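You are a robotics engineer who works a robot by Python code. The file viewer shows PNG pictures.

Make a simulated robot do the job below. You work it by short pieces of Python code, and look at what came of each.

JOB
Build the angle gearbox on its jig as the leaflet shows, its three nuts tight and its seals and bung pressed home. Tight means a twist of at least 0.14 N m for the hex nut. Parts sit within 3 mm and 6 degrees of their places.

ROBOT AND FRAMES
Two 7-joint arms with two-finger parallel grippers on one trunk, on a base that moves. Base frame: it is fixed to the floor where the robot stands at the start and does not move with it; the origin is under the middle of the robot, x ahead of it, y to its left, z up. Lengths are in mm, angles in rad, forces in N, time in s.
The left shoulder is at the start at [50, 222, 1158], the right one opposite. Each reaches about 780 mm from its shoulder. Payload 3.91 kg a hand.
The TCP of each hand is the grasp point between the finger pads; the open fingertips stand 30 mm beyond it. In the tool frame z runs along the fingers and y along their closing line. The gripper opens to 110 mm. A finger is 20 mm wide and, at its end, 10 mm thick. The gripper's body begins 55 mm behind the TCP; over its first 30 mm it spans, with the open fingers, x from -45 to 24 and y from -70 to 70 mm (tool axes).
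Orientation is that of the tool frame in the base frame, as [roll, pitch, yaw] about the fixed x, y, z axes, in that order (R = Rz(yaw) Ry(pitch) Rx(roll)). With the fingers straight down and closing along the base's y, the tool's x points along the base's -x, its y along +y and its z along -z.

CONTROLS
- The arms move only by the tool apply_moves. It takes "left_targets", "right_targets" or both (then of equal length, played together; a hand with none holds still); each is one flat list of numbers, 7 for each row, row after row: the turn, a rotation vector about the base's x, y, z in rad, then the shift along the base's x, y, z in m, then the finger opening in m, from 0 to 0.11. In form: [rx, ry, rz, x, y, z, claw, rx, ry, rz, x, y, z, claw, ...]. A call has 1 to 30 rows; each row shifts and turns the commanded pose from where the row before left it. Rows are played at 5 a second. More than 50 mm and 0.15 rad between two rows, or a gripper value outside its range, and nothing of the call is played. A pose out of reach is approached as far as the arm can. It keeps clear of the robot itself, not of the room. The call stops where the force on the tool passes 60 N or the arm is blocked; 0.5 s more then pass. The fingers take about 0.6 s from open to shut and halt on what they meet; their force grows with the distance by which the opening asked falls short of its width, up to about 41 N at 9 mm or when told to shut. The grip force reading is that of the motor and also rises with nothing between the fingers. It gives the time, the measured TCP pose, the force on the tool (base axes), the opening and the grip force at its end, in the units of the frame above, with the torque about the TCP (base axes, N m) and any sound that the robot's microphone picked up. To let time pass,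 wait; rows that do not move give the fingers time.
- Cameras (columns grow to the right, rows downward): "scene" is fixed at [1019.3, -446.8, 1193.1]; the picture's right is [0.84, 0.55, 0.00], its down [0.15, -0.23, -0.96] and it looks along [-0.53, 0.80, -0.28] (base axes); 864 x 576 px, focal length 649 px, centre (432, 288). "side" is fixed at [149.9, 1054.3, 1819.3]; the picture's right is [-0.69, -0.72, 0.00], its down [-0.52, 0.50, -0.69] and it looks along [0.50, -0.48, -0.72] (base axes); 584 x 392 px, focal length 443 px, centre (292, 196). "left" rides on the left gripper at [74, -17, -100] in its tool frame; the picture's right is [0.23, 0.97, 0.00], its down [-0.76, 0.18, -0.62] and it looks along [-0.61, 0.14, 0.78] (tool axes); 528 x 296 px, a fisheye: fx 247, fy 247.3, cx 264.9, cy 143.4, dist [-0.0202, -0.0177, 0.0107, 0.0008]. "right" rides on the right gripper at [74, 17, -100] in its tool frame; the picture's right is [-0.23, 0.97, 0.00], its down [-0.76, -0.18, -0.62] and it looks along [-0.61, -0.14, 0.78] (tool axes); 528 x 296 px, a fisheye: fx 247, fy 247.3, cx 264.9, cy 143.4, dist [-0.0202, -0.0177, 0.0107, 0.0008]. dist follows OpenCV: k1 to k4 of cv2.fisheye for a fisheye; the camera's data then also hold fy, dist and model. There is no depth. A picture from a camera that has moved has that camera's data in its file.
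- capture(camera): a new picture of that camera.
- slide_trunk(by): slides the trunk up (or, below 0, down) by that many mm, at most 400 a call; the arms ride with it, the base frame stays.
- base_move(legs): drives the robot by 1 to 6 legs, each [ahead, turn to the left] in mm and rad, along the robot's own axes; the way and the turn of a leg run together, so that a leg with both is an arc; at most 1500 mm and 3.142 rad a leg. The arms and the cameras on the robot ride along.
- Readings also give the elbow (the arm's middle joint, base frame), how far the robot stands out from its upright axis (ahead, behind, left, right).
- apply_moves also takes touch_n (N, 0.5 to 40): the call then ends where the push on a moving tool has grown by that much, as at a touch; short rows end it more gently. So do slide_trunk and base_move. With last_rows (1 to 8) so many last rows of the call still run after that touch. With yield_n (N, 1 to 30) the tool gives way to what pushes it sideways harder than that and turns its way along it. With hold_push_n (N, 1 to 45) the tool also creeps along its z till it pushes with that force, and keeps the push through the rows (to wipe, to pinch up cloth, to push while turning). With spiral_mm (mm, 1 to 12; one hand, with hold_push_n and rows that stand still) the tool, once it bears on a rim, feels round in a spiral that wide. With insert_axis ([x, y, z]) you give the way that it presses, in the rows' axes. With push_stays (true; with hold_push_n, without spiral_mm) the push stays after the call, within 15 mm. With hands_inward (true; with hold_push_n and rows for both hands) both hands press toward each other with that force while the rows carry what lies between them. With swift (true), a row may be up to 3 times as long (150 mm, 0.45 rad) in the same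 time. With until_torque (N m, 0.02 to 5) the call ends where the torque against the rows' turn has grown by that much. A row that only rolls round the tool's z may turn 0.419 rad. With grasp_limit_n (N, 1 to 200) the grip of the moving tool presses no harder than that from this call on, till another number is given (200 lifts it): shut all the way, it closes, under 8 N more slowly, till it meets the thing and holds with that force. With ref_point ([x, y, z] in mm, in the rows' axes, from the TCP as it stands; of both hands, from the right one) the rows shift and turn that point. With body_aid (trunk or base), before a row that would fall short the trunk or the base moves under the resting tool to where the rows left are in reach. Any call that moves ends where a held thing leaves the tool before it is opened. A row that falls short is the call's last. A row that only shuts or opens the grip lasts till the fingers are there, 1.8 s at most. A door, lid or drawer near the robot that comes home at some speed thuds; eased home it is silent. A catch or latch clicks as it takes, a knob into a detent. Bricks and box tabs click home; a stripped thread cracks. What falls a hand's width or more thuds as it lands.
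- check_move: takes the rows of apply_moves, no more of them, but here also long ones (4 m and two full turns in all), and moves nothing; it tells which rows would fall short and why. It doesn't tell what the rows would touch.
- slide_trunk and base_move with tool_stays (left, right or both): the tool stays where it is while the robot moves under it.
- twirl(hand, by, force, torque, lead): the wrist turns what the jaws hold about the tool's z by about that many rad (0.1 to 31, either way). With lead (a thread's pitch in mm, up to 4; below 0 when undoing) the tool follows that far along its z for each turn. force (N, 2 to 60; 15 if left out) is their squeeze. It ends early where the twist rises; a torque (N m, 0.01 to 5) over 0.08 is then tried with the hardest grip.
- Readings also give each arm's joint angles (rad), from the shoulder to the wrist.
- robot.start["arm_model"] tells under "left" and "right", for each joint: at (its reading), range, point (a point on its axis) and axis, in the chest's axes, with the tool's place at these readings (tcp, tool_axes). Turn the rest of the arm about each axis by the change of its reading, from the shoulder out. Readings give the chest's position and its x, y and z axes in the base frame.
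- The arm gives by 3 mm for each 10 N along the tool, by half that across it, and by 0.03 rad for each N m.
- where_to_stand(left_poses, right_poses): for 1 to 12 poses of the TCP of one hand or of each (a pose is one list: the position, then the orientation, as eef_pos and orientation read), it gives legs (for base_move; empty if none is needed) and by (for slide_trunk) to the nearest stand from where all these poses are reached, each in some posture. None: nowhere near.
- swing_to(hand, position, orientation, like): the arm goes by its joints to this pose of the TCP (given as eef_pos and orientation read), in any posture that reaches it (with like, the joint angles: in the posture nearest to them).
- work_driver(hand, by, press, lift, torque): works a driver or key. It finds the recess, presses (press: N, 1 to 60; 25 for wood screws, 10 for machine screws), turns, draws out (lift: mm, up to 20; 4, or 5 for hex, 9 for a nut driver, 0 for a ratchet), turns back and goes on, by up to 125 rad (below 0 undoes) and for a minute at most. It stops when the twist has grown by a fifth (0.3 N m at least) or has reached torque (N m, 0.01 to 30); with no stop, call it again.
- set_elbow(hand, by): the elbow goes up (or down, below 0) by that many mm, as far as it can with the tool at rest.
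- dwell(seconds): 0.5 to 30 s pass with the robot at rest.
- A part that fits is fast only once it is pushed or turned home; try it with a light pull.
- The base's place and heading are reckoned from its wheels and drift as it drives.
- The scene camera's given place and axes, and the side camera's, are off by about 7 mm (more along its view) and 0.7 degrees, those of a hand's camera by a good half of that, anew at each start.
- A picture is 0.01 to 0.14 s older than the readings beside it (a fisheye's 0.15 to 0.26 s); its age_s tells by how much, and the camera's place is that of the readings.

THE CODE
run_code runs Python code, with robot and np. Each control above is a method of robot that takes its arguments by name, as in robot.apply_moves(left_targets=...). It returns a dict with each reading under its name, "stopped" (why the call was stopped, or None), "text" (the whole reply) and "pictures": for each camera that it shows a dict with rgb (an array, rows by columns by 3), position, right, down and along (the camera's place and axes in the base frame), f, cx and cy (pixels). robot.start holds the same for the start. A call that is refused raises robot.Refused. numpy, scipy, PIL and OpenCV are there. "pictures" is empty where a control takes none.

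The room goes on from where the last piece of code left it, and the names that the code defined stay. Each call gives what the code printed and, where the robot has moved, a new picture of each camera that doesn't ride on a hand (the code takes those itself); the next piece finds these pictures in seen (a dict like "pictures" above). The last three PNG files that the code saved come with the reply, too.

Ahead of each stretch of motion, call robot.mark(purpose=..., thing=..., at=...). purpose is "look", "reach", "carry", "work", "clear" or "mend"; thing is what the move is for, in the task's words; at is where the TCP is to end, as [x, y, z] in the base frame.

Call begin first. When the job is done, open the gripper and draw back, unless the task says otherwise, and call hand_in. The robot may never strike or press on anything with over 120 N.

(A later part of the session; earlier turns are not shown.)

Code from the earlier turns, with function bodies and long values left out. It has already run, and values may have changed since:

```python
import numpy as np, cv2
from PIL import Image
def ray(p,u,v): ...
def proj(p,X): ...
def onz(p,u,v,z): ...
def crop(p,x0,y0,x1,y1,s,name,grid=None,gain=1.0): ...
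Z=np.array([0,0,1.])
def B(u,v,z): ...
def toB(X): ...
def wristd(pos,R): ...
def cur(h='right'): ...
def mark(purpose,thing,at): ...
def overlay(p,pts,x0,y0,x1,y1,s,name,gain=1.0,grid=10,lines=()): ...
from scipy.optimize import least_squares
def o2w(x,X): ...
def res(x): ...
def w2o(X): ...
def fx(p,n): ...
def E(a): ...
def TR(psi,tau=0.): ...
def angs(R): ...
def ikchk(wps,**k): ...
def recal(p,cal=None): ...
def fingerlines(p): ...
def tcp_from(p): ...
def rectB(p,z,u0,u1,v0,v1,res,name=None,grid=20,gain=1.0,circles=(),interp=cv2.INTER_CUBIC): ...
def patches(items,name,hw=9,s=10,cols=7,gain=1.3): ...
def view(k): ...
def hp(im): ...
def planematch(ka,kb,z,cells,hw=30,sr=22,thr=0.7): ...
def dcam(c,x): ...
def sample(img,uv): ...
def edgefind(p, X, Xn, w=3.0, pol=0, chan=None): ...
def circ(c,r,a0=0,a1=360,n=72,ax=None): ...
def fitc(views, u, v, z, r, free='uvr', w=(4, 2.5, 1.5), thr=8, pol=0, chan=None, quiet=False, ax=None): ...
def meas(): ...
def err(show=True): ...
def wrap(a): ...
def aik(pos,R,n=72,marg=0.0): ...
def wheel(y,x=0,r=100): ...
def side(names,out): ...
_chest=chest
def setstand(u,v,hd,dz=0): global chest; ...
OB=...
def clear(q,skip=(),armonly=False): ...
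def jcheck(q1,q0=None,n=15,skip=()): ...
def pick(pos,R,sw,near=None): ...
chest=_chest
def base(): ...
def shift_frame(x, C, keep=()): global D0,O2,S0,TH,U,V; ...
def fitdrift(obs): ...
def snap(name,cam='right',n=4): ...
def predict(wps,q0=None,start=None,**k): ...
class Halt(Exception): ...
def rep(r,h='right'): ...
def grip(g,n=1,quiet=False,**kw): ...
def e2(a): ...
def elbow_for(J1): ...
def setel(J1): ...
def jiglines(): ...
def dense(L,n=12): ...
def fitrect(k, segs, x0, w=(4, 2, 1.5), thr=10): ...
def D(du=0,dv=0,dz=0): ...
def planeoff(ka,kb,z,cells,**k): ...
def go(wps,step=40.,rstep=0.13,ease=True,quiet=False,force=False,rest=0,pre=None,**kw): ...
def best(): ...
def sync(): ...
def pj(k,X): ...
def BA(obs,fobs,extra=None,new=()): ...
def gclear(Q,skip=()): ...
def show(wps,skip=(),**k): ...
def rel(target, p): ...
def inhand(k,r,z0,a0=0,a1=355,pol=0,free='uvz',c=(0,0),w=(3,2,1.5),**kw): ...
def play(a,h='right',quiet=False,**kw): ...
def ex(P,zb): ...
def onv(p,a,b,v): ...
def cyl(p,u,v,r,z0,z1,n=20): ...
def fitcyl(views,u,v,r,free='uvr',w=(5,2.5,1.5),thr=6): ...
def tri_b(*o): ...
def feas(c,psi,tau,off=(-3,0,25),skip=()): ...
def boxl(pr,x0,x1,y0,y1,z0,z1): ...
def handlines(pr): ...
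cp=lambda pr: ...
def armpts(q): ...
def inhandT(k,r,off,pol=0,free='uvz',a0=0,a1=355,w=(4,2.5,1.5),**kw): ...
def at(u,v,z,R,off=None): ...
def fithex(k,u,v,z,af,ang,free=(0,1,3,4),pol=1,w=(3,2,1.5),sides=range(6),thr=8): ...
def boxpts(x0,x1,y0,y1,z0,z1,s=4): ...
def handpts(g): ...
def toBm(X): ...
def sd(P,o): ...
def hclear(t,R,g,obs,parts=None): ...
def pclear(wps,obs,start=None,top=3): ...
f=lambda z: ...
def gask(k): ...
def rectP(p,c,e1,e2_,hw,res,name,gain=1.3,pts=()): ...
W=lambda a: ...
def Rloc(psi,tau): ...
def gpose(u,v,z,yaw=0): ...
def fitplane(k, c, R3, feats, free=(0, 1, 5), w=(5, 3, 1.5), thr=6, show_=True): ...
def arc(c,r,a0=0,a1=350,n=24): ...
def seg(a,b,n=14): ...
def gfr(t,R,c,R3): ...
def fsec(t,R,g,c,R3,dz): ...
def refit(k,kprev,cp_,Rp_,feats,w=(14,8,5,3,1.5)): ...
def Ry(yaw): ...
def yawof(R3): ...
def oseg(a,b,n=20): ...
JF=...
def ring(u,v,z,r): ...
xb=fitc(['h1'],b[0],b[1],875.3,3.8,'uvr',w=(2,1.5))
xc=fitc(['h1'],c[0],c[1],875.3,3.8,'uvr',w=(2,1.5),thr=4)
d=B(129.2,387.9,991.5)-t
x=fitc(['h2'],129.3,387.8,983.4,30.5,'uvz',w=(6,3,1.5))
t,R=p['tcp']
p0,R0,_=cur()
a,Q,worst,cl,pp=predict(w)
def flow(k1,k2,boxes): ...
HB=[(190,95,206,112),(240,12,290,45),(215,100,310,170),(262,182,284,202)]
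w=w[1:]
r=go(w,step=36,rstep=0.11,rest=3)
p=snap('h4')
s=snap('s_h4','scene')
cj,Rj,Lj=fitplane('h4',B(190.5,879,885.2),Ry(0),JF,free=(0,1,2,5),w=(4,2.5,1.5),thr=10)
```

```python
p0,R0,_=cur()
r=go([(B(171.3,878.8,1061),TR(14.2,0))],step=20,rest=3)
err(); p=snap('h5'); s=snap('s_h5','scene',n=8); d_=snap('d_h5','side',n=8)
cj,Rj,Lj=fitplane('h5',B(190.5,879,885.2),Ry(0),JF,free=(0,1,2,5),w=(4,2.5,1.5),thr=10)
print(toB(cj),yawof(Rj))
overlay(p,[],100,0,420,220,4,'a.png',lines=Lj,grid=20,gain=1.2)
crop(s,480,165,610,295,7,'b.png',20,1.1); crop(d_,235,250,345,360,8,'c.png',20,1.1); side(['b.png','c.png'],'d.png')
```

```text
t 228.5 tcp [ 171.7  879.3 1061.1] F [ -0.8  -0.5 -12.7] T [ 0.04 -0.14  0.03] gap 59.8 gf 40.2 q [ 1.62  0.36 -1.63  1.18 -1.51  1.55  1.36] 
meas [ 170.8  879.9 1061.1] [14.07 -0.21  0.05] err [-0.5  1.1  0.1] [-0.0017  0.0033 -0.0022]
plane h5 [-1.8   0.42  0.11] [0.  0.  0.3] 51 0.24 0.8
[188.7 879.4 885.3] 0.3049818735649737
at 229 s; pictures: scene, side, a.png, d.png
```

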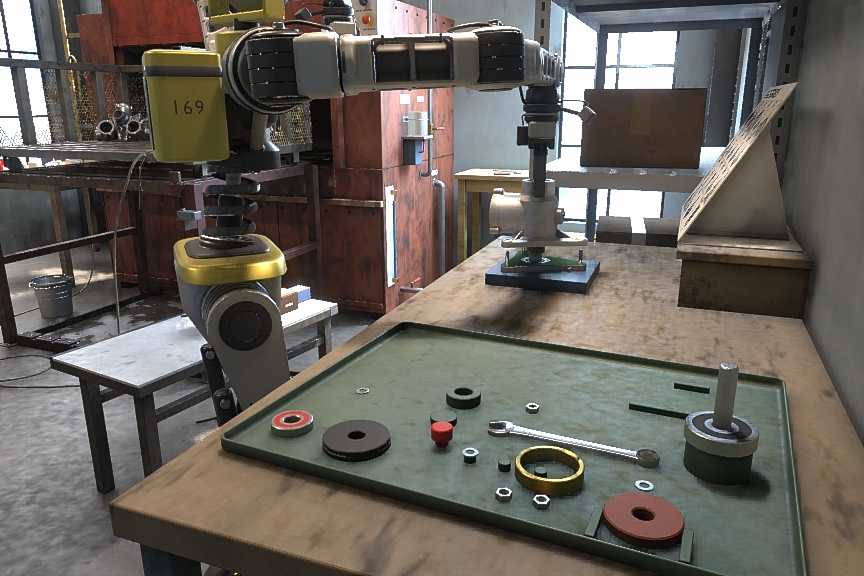

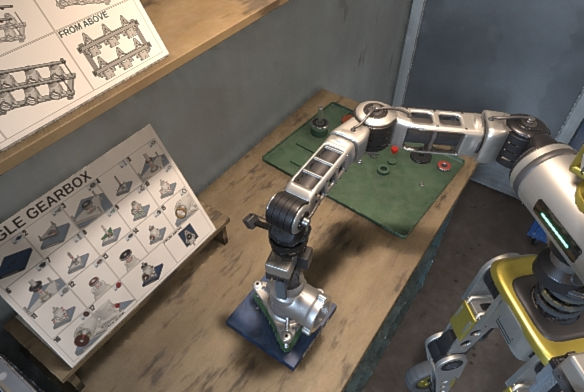

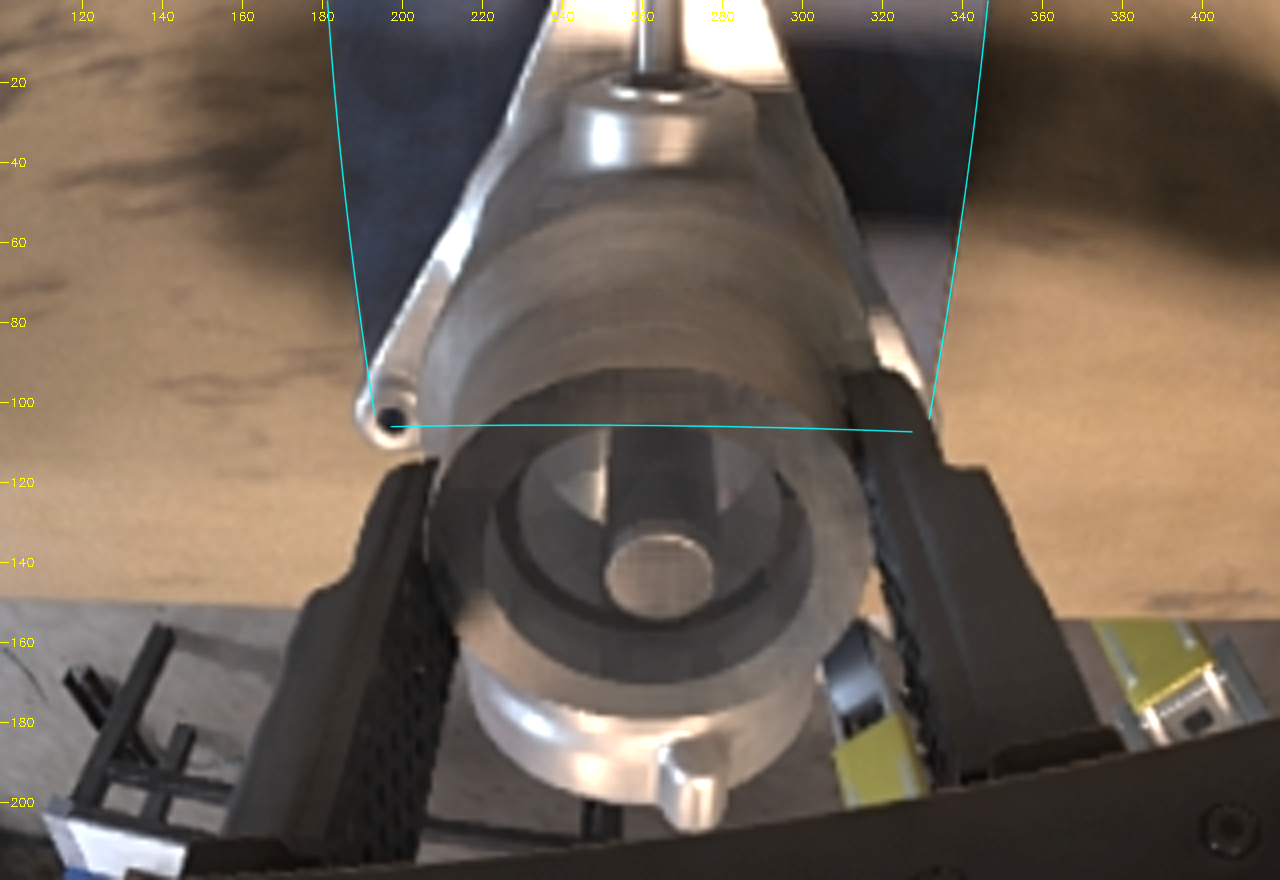

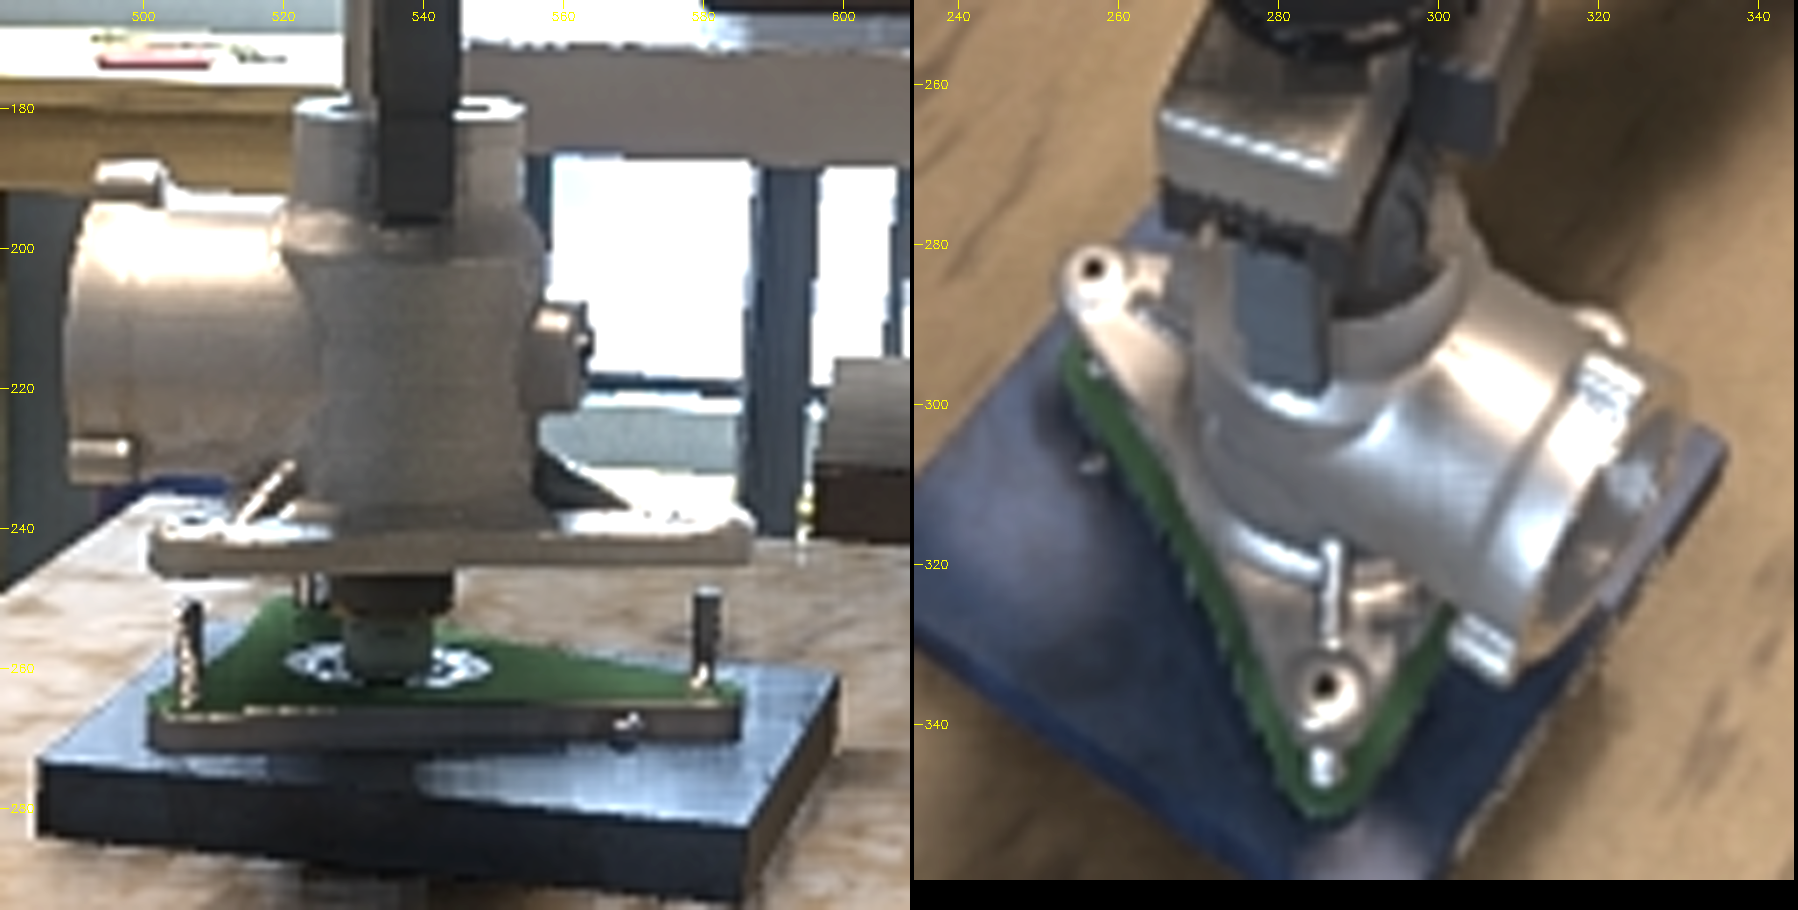

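```python
xn=fitc(['h5'],170,879.9,1054,30.5,'uvz',w=(3,2,1.5),thr=5)
xn2=fitc(['h5'],170,879.9,xn[2],22.3,'uv',w=(2,1.5),thr=5)
xs=fitc([('h5',95,265)],171,879,1056,8.3,'uv',w=(3,2,1.5),thr=5)
xs2=fitc(['h5'],171,879,1056,7.1,'uv',w=(3,2,1.5),thr=5)
cy=fitcyl([('h5',1020,1050)],171,879,8.5,'v')
zb=xn[2]-983.4+877
b=toB(onz(view('h5'),197.2,104.3,zb)); print('hole B',b, 'in jig',Rj.T@(B(*b)-cj))
dv=view('d_h5')
def cen(p,u,v,r=2.2,pol=-1):
    g=cv2.cvtColor(p['rgb'],cv2.COLOR_RGB2GRAY).astype(float); yy,xx=np.mgrid[:g.shape[0],:g.shape[1]]
    for i in range(4):
        m=np.hypot(xx-u,yy-v)<=r; val=g[m]*pol; w_=np.maximum(val-np.median(val),0); u,v=(xx[m]*w_).sum()/w_.sum(),(yy[m]*w_).sum()/w_.sum()
    return round(u,2),round(v,2)
hA=cen(dv,257,283); hB_=cen(dv,285.8,335); print(hA,hB_)
d0=view('d_h0')
crop(d0,245,275,300,355,10,'a.png',10); crop(dv,245,275,300,355,10,'b.png',10); side(['a.png','b.png'],'c.png')
print('side holes',toB(onz(dv,*hA,zb)),toB(onz(dv,*hB_,zb)))
for nm,X in(('A',cj+Rj@np.array([68.3,-0.4,40.5])),('B',cj+Rj@np.array([-59.8,64,40.5]))): print(nm,toB(X),proj(dv,X).round(1))
```

```text
{'u': 169.3, 'v': 879.5, 'z': 1053.94, 'r': 30.5} n 64 med 0.2 inl 0.86
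{'u': 169.38, 'v': 879.58, 'z': 1053.94, 'r': 22.3} n 70 med 0.3 inl 0.83
{'u': 170.43, 'v': 877.9, 'z': 1056.0, 'r': 8.3} n 64 med 0.24 inl 0.8
{'u': 169.29, 'v': 878.16, 'z': 1056.0, 'r': 7.1} n 72 med 0.35 inl 0.85
{'u': 171.0, 'v': 877.86, 'r': 8.5} 37 0.54
hole B [131.4 944.7 947.5] in jig [-56.95160082  65.587166    62.19028353]
(np.float64(256.86), np.float64(283.11)) (np.float64(285.75), np.float64(335.15))
side holes [260.1 876.8 947.5] [132.9 942.4 947.5]
A [257.  879.4 925.8] [[257.8 289.6]]
B [128.6 943.1 925.8] [[287.3 341.1]]
at 229 s; pictures: c.png
```

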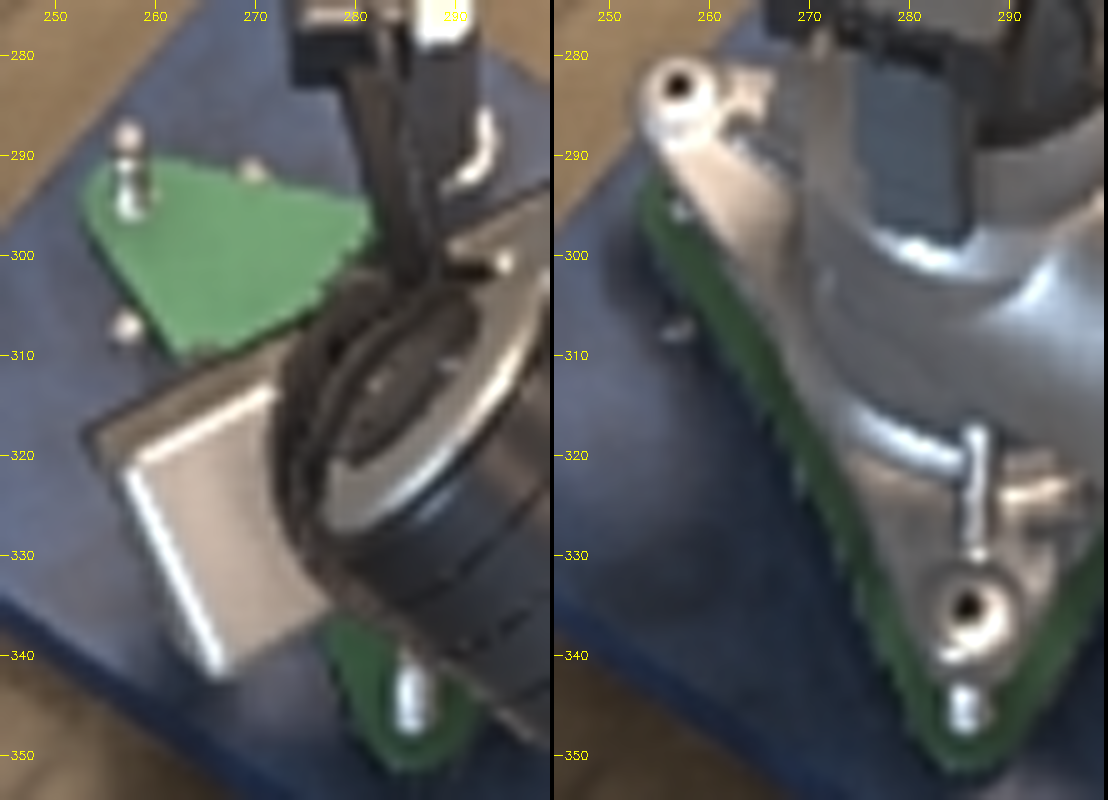

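```python
p0,R0,_=cur()
r=go([(p0+D(0,-0.5,-39),R0)],step=4.5,touch_n=5,ease=False,rest=2)
err(); p=snap('h6'); s=snap('s_h6','scene',n=8)
crop(s,480,165,610,295,7,'b.png',20,1.1)
```

```text
t 231.1 tcp [ 173.4  878.5 1025.2] F [  0.    0.8 -10.2] T [-0.02 -0.06  0.01] gap 59.8 gf 40.8 q [ 1.56  0.37 -1.65  1.2  -1.55  1.48  1.36] stopped in row 10 (right hand): the force on the tool changed by as much as was asked; the commanded pose now lies on the row's line, as far along as the tool got
meas [ 171.4  877.6 1025.7] [14.14  0.27 -0.44] err [ 0.1 -0.8  0.5] [ 0.0086 -0.0026 -0.0011]
at 231 s; pictures: scene, side, b.png
```

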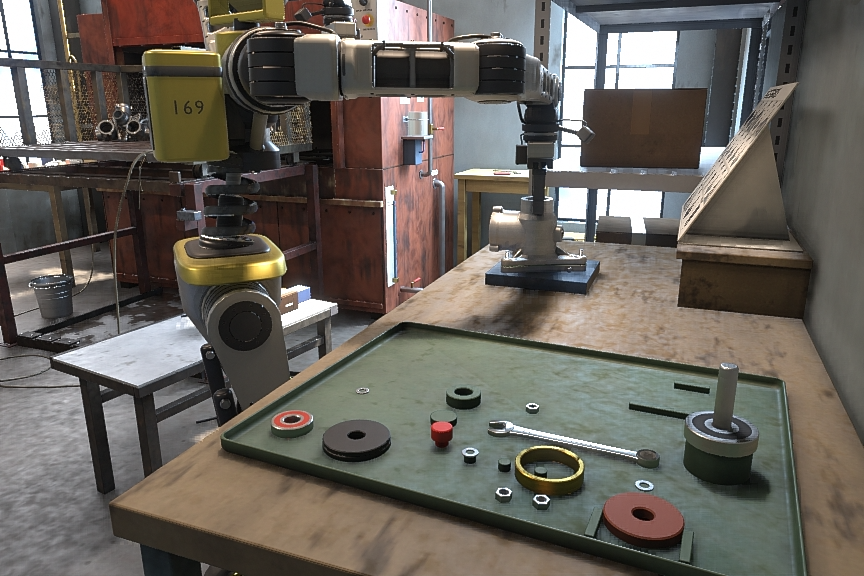

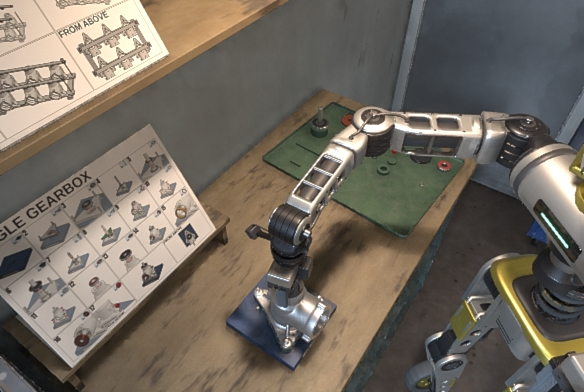

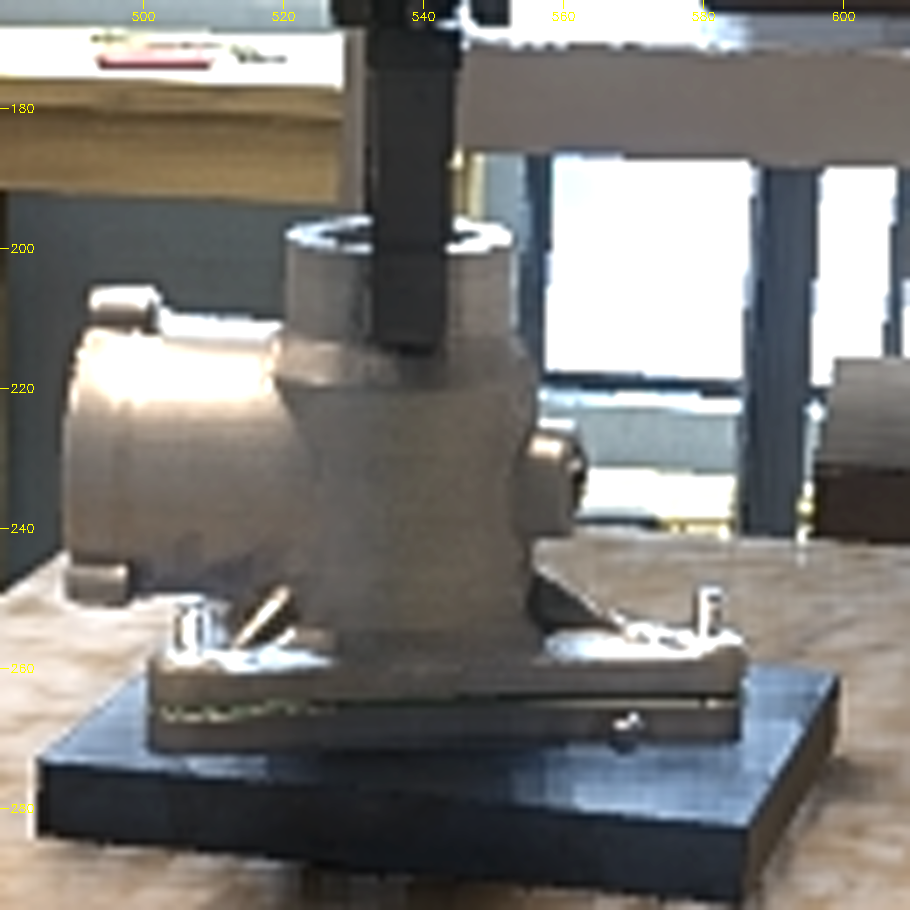

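```python
p0,R0,_=cur()
r=go([(p0+D(0,0,-3),R0)],step=1.5,ease=False,rest=1)
mark('clear','housing',p0+Z*40)
r=play([[0,0,0,0,0,0,0.078]]*2)
p=snap('h7'); s=snap('s_h7','scene',n=8); d_=snap('d_h7','side',n=8)
xn=fitc(['h7'],170,879,1018,30.5,'uvz',w=(3,2,1.5),thr=5)
cj,Rj,Lj=fitplane('h7',B(190.5,879,885.2),Ry(0),JF,free=(0,1,2,5),w=(4,2.5,1.5),thr=10)
overlay(p,[],100,0,420,220,4,'a.png',lines=Lj,grid=20,gain=1.2)
crop(s,480,165,610,295,7,'b.png',20,1.1)
```

```text
t 231.7 tcp [ 173.3  878.5 1025.3] F [  0.    1.4 -10.9] T [ 0.01 -0.1  -0.02] gap 59.8 gf 41.0 q [ 1.56  0.37 -1.65  1.2  -1.55  1.48  1.37] 
t 233.1 tcp [ 172.1  878.6 1024.3] F [-0.8  0.7  0.1] T [-0.02 -0.02 -0.01] gap 77.8 gf 0.1 q [ 1.56  0.37 -1.66  1.19 -1.55  1.48  1.36] 
{'u': 172.38, 'v': 878.04, 'z': 1018.19, 'r': 30.5} n 61 med 0.19 inl 0.87
plane h7 [ 2.25 -0.3  -1.08] [ 0.    0.   -0.18] 55 0.17 0.89
at 233 s; pictures: scene, side, a.png, b.png
```

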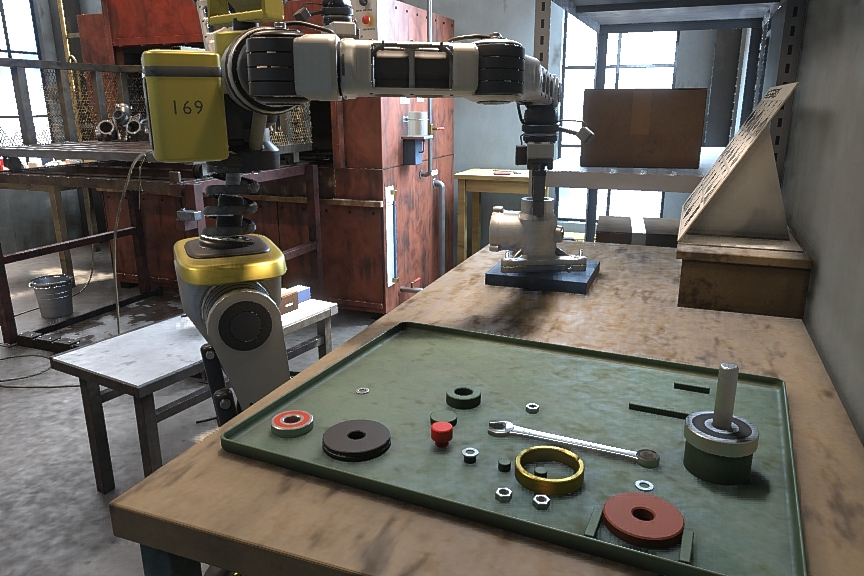

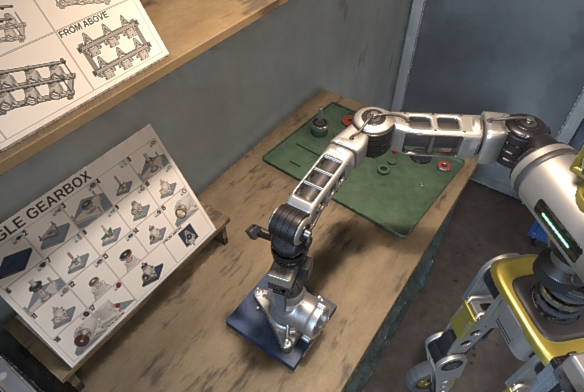

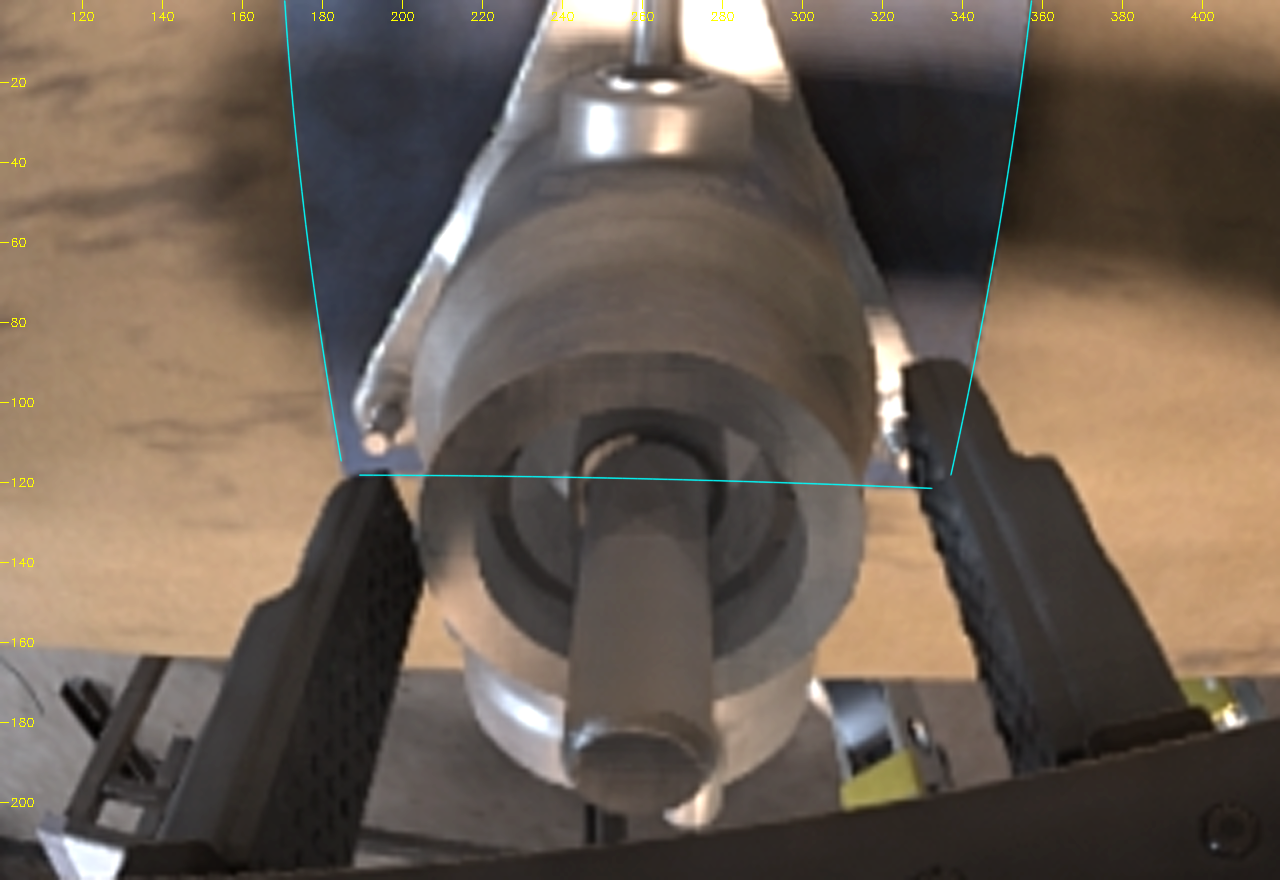

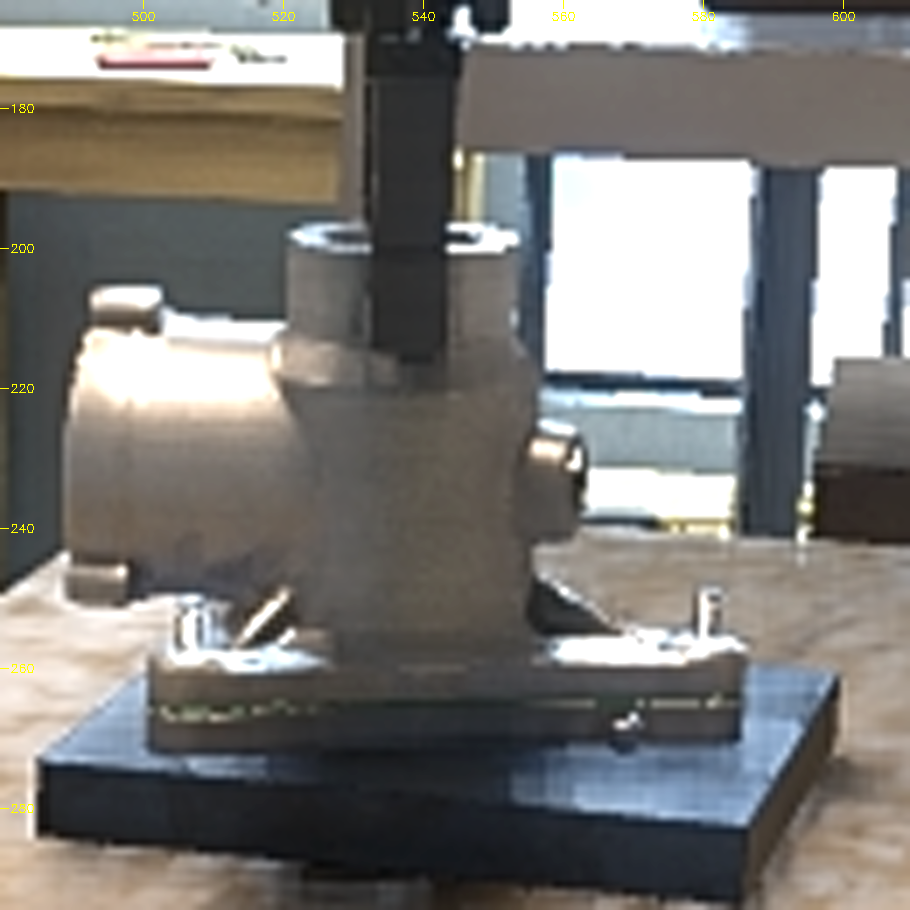

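```python
HT=(B(129.1,387.7,983.4-119.4),Ry(85.8))   # housing on the tray
HJ=(B(171.3,878.6,1018.2-119.4),Ry(-0.3))  # on the jig
def hcirc(H,x,z,r,a0=0,a1=355,y=0,n=72):
    t=np.radians(np.linspace(a0,a1,n)); return H[0]+np.c_[np.full(n,x),y+r*np.cos(t),z+r*np.sin(t)]@H[1].T
def fithc(views,x,z,r,free='xzr',y=0,w=(4,2.5,1.5),thr=6):
    d=dict(x=x,z=z,r=r,y=y)
    for ww in w:
        Es=[edgefind(view(k),hcirc(H,d['x'],d['z'],d['r'],a0,a1,d['y']),hcirc(H,d['x'],d['z'],d['r']+1,a0,a1,d['y']),ww) for k,H,a0,a1 in views]
        def res(v):
            e_=dict(d); e_.update(zip(free,v))
            return np.concatenate([((proj(view(k),hcirc(H,e_['x'],e_['z'],e_['r'],a0,a1,e_['y']))-e)*n).sum(1)[st>thr] for (k,H,a0,a1),(e,n,st) in zip(views,Es)])
        s=least_squares(res,[d[k] for k in free],loss='cauchy',f_scale=.4); d.update(zip(free,s.x))
    print({k:round(float(v),2) for k,v in d.items()},len(s.fun),np.median(np.abs(s.fun)).round(2),(np.abs(s.fun)<.6).mean().round(2)); return d
# first guess from the mouth's centre in the scene picture
o,dd=ray(view('s_h0'),389.8,343); s_=-((o-HT[0])@HT[1][:,1])/(dd@HT[1][:,1]); m=HT[1].T@(o+dd*s_-HT[0]); print(m)
mi=fithc([('s_h0',HT,0,355)],m[0],m[2],32)
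mo=fithc([('s_h0',HT,0,355)],mi['x'],mi['z'],39,'r')
L=lambda H:[hcirc(H,mi['x'],mi['z'],mi['r']),hcirc(H,mi['x'],mi['z'],mo['r']),hcirc(H,51,mi['z'],15),hcirc(H,51,mi['z'],7.5),circ(H[0]+Z*119.4,30.5),circ(H[0]+Z*93,30.5),circ(H[0]+Z*84,38.5),circ(H[0]+Z*11,38.5)]
overlay(view('s_h0'),[],345,255,485,400,5,'a.png',lines=L(HT),grid=20,gain=1.2)
overlay(view('s_h7'),[],470,165,610,310,5,'b.png',lines=L(HJ),grid=20,gain=1.2)
side(['a.png','b.png'],'c.png')
overlay(view('h1'),[],180,0,350,190,4,'a.png',lines=L(HT),grid=20,gain=1.2)
overlay(view('h7'),[],180,0,350,210,4,'b.png',lines=L(HJ),grid=20,gain=1.2)
side(['a.png','b.png'],'d.png')
```

```text
[-85.39719336   0.          55.18076096]
{'x': -85.34, 'z': 53.72, 'r': 33.37, 'y': 0.0} 61 0.25 0.7
{'x': -85.34, 'z': 53.72, 'r': 41.35, 'y': 0.0} 67 0.31 0.7
at 233 s; pictures: c.png, d.png
```

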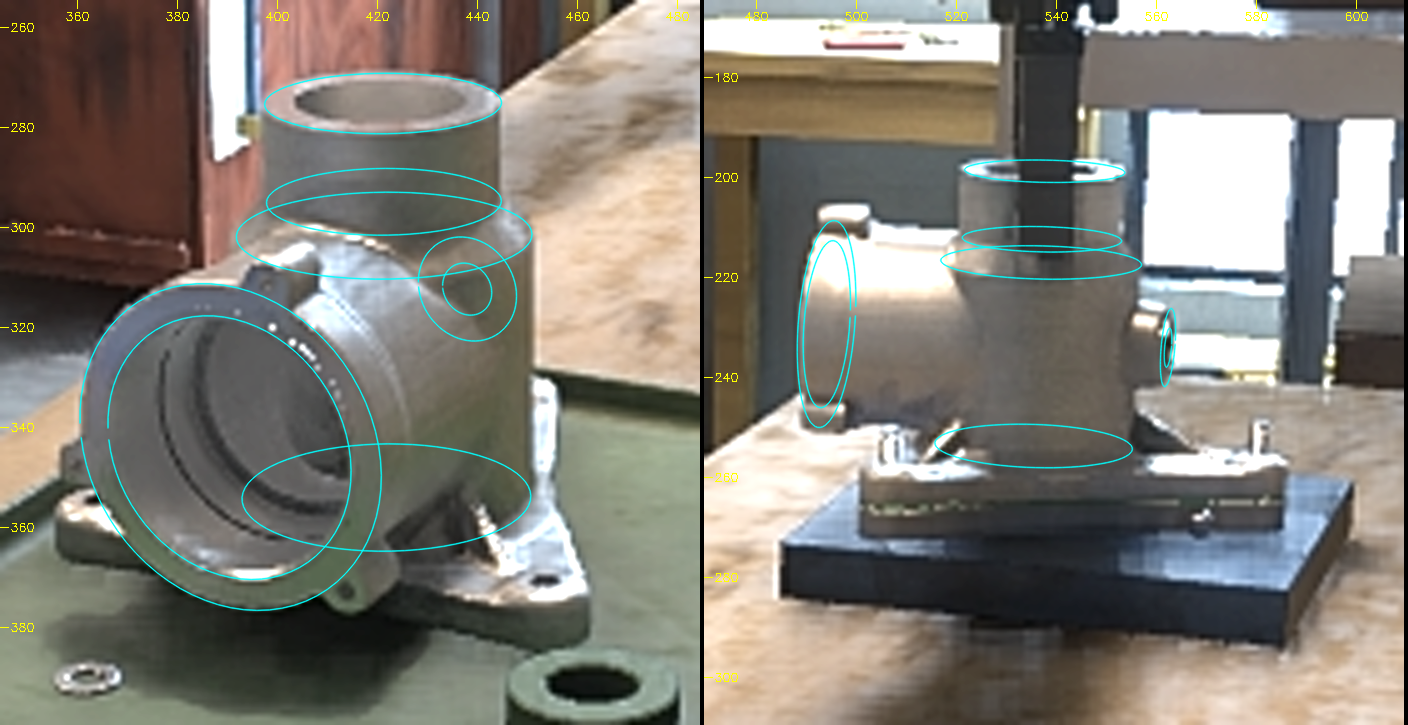

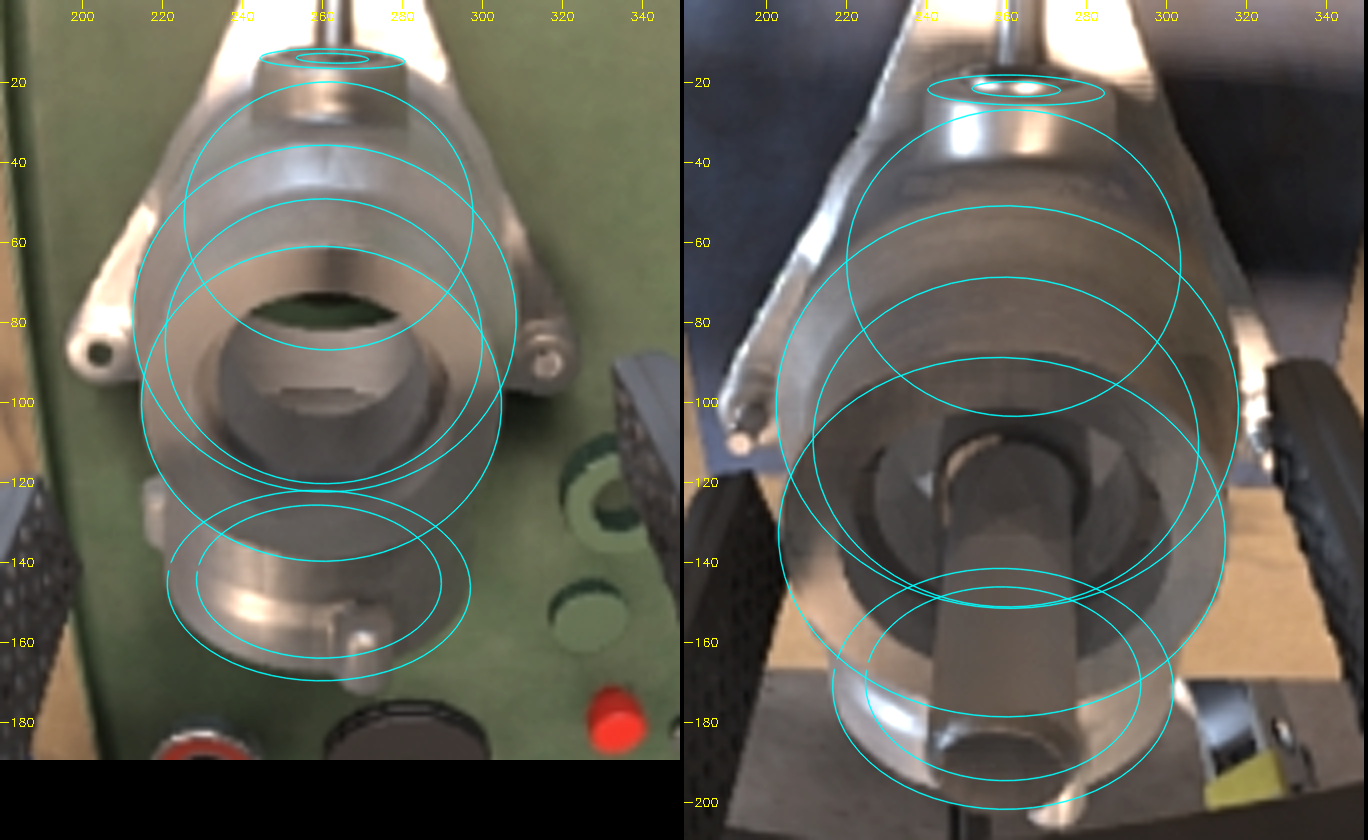

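```python
HA=(171.3,878.6)
obsH={'neck':(*HA,30.5,1018.2),'body':(*HA,38.5,985),'cone':(*HA,35,989),'shaft':(172,879,8.6,1056),
'boss':('h',(*HA,953),180,84,40.5),'lugT':('h',(106.3,868.6,996.3),180,19,6),'lugR':('h',(106.3,846,922.6),180,19,6),'lugL':('h',(106.3,921.2,940),180,19,6),'port':('h',(*HA,954),0,50.5,15.5)}
STUD={'A':(259.2,878.2),'B':(131.1,942.6),'C':(130.6,815.3)}
OB.pop('hous',None); OB.pop('hside',None); OB['jhous']=(171,878.6,42,1019); OB['jboss']=(120,878.6,50,1002)
def tipoff(tau): return np.array([0,0,28.]) if tau==0 else np.array([-6.*np.sign(tau),0,28.-0*abs(tau)])
for k,(u,v) in STUD.items():
    for tau in(0,20,-20):
        row=[]
        for psi in range(-180,180,15):
            R=TR(psi,tau); t=B(u,v,915)-R@tipoff(tau)
            c=hclear(t,R,20,obsH)[0]
            S=aik(t,R,24,0.06); S=S[(S[:,5]>0)&(S[:,2]<0.3)&(S[:,7]<-40)&(S[:,7]>-125)]
            if c[0]>-1: row.append('%d:%.0f%s(%s)'%(psi,c[0],c[1][:2],('%.1f'%S[len(S)//2][6]) if len(S) else 'x'))
        print(k,tau,' '.join(row))
```

```text
A 0 -150:2ca(-2.5) -135:7bo(-2.7) -45:8bo(2.0) -30:10bo(1.7) -15:10bo(1.4) 0:12bo(1.2) 15:10bo(0.9) 30:10bo(0.7) 45:7bo(0.4) 135:8bo(-1.2) 150:16f-(-1.4) 165:13ca(-1.7)
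A 20 -180:27ca(x) -165:24ca(x) -150:20ca(x) -135:16f+(x) -120:13f+(x) -105:0bo(x) 105:1bo(-0.7) 120:13f-(-1.0) 135:16f-(-1.4) 150:20f-(x) 165:25f-(x)
A -20 -75:1bo(2.5) -60:13f+(2.1) -45:16f+(1.7) -30:20f+(x) -15:25f+(x) 0:28f-(x) 15:25f-(x) 30:20f-(x) 45:16f-(x) 60:13f-(x) 75:0bo(x)
B 0 -90:6f+(x) -75:3f+(2.8) -60:-1ca(2.6) 120:0bo(-0.6)
B 20 -120:5bo(x) -105:12f-(x) -90:8f+(x) -75:6f+(x) -60:5f+(x) -45:2f+(2.2) -30:-0f+(2.2)
B -20 60:5bo(x) 75:12f+(x) 90:8f-(x) 105:6f-(x) 120:5f-(x) 135:2f-(-0.9) 150:-0f-(-1.0)
C 0 90:2ca(0.3)
C 20 45:2f-(1.4) 60:6f-(1.1) 75:10f-(0.7) 90:9ca(0.3) 105:11f+(-0.1) 120:4bo(-0.4)
C -20 -135:2f+(-1.7) -120:6f+(-2.0) -105:10f+(-2.5) -90:10f+(-2.7) -75:11f-(2.9) -60:4bo(2.7)
at 233 s; pictures: none, as the robot has not moved
```

```python
for k,psis in(('B',list(range(-100,-55,10))+list(range(95,170,10))),('C',range(55,115,8))):
    u,v=STUD[k]
    for tau in(0,-6,-12) if k=='B' else (0,6,12):
        row=[]
        for psi in psis:
            tt=tau if (k=='C' or psi>0) else -tau
            R=TR(psi,tt); t=B(u,v,920)-R@np.array([0,0,29.])
            c=hclear(t,R,26,obsH)[0]
            S=aik(t,R,36,0.06); S=S[(S[:,5]>0)&(S[:,2]<0.3)&(S[:,7]<-40)&(S[:,7]>-125)]
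            row.append('%d:%.0f%s/%s(%s)'%(psi,c[0],c[1][:3],c[2][:4],('%.1f,%.1f'%(S[len(S)//2][3],S[len(S)//2][6])) if len(S) else 'x'))
        print(k,tau,' '.join(row))
for nm,(u,v) in dict(W1=(266,174.6),W2=(426.6,189),W3=(113,267),N1=(298.8,298.7),N2=(313,125.7),N3=(346,126.7)).items():
    for psi in(0,45,90):
        S=aik(B(u,v,894),TR(psi,0),36,0.06); S=S[(S[:,5]>0)&(S[:,2]<0.3)&(S[:,7]<-20)&(S[:,7]>-125)]
        print(nm,psi,len(S),S[len(S)//2].round(2) if len(S) else None)
```

```text
B 0 -100:2bod/neck(x) -90:6f+/lugL(x) -80:4f+/lugL(0.8,2.9) -70:4f+/lugL(0.8,2.8) -60:-1cam/shaf(0.8,2.6) 95:-3box/neck(0.8,-0.1) 105:-3box/neck(0.8,-0.3) 115:-0box/neck(0.8,-0.5) 125:-1f-/boss(0.8,-0.6) 135:-3f-/boss(0.8,-0.8) 145:-5f-/boss(0.8,-1.0) 155:-6f-/boss(0.8,-1.2) 165:-6f-/boss(0.8,-1.3)
B -6 -100:10bod/neck(x) -90:8f+/lugL(0.5,2.9) -80:5f+/lugL(0.6,2.9) -70:5f+/lugL(0.6,2.7) -60:2cam/shaf(0.7,2.6) 95:5box/neck(0.6,-0.2) 105:5f-/lugL(0.6,-0.4) 115:5f-/lugL(0.6,-0.5) 125:2f-/boss(0.7,-0.7) 135:-1f-/boss(0.7,-0.8) 145:-3f-/boss(0.8,-0.9) 155:-5f-/boss(0.8,-1.1) 165:-5f-/boss(0.8,-1.2)
B -12 -100:13f+/lugL(x) -90:9f+/lugL(x) -80:6f+/lugL(x) -70:6f+/lugL(x) -60:6f+/lugL(0.4,2.5) 95:8f-/lugL(x) 105:6f-/lugL(x) 115:6f-/lugL(0.3,-0.6) 125:4f-/boss(0.5,-0.7) 135:1f-/boss(0.6,-0.8) 145:-2f-/boss(0.7,-0.9) 155:-3f-/boss(0.8,-1.0) 165:-4f-/boss(0.9,-1.2)
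C 0 55:-2cam/shaf(1.6,0.9) 63:-6cam/shaf(1.6,0.7) 71:-6cam/shaf(1.6,0.6) 79:-6cam/shaf(1.6,0.5) 87:-2cam/shaf(1.6,0.3) 95:5bod/neck(1.6,0.2) 103:-2bod/neck(1.6,0.0) 111:-10bod/neck(1.6,-0.1)
C 6 55:1f-/boss(1.7,1.0) 63:-7cam/shaf(1.7,0.8) 71:-8cam/shaf(1.7,0.7) 79:-7cam/shaf(1.7,0.5) 87:-5cam/shaf(1.7,0.4) 95:5cam/shaf(1.6,0.2) 103:7bod/neck(1.6,0.0) 111:-1bod/neck(1.6,-0.1)
C 12 55:4f-/boss(1.8,1.1) 63:1cam/shaf(1.8,0.9) 71:1cam/shaf(1.8,0.7) 79:0cam/shaf(1.8,0.6) 87:-2cam/shaf(1.7,0.4) 95:2cam/shaf(1.7,0.2) 103:11cam/shaf(1.7,0.0) 111:8bod/neck(1.7,-0.1)
W1 0 11 [   1.71    2.05   -2.17    1.33   -1.52    1.1     0.08  -70.      8.67  174.4  1214.86]
W1 45 11 [   1.71    2.05   -2.17    1.33   -1.52    1.1    -0.71  -70.      8.67  174.4  1214.86]
W1 90 11 [   1.71    2.05   -2.17    1.33   -1.52    1.1    -1.49  -70.      8.67  174.4  1214.86]
W2 0 0 None
W2 45 0 None
W2 90 0 None
W3 0 6 [   1.      2.2    -2.03    2.11   -1.78    0.61    0.73  -40.    -20.66  174.36 1322.53]
W3 45 6 [   1.      2.2    -2.03    2.11   -1.78    0.61   -0.06  -40.    -20.66  174.36 1322.53]
W3 90 6 [   1.      2.2    -2.03    2.11   -1.78    0.61   -0.84  -40.    -20.66  174.36 1322.53]
N1 0 11 [   1.74    1.84   -2.22    1.5    -1.58    1.08    0.47  -70.     63.39  202.4  1220.57]
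N1 45 11 [   1.74    1.84   -2.22    1.5    -1.58    1.08   -0.32  -70.     63.39  202.4  1220.57]
N1 90 11 [   1.74    1.84   -2.22    1.5    -1.58    1.08   -1.1   -70.     63.39  202.4  1220.57]
N2 0 11 [   2.01    1.88   -2.43    0.86   -1.38    1.16   -0.22  -70.     58.15  202.47 1195.8 ]
N2 45 11 [   2.01    1.88   -2.43    0.86   -1.38    1.16   -1.    -70.     58.15  202.47 1195.8 ]
N2 90 11 [   2.01    1.88   -2.43    0.86   -1.38    1.16   -1.79  -70.     58.15  202.47 1195.8 ]
N3 0 7 [  -0.5     1.46   -0.24    0.55   -0.96    1.12   -0.39  -50.    107.84  241.65 1199.79]
N3 45 7 [  -0.5     1.46   -0.24    0.55   -0.96    1.12   -1.17  -50.    107.84  241.65 1199.79]
N3 90 7 [  -0.5     1.46   -0.24    0.55   -0.96    1.12   -1.96  -50.    107.84  241.65 1199.79]
at 233 s; pictures: none, as the robot has not moved
```

```python
bu,bv=base()[0]; hd=base()[1]; print(base(),chest()[0],toB(chest()[0]))
cu,cv_,cz=toB(chest()[0])
for dz in(0,-40,-70,-100):
    setstand(cu,cv_,hd+0.3,dz)
    for tau in(0,2,4):
        R=TR(-26,tau); t=B(426.6,189,865)-R@np.array([0,0,29.])
        S=aik(t,R,36,0.03); S=S[(S[:,5]>0)&(S[:,7]<-20)&(S[:,7]>-125)]
        print(dz,tau,round(wristd(t,R)),len(S),S[len(S)//2].round(2) if len(S) else None)
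chest=_chest
s=view('s_h7'); crop(s,340,370,680,520,4,'a.png',20,1.1)
rectB(view('h2'),865,230,470,90,330,0.3,'b.png',gain=1.3)
```

```text
(array([-293.5,  569.2]), np.float64(45.4)) [ 123.   322.4 1243. ] [-293.6  571.5 1243. ]
0 0 593 0 None
0 2 585 9 [   1.03    1.37   -1.23    0.28   -1.42    1.39    0.13  -80.    155.36  301.18 1123.98]
0 4 578 8 [   0.7     1.46   -0.91    0.49   -1.45    1.33    0.24  -80.    139.32  275.99 1128.95]
-40 0 589 0 None
-40 2 582 10 [   1.65    1.45   -2.      0.4    -1.25    1.41    0.19  -70.    148.6   286.8  1114.02]
-40 4 574 12 [  -1.      1.63    0.64    0.56   -1.27    1.35    0.26  -70.    136.43  269.84 1121.28]
-70 0 588 0 None
-70 2 581 12 [  -1.04    1.7     0.7     0.43   -1.24    1.46    0.2   -70.    146.53  284.15 1100.49]
-70 4 573 11 [  -0.47    1.67    0.13    0.57   -1.26    1.4     0.27  -70.    134.49  268.34 1107.38]
-100 0 589 0 None
-100 2 581 12 [  -0.8     1.73    0.47    0.41   -1.23    1.51    0.19  -70.    146.69  286.12 1085.06]
-100 4 574 12 [  -0.33    1.72    0.01    0.56   -1.24    1.45    0.26  -70.    134.01  269.89 1092.19]
at 233 s; pictures: a.png, b.png
```

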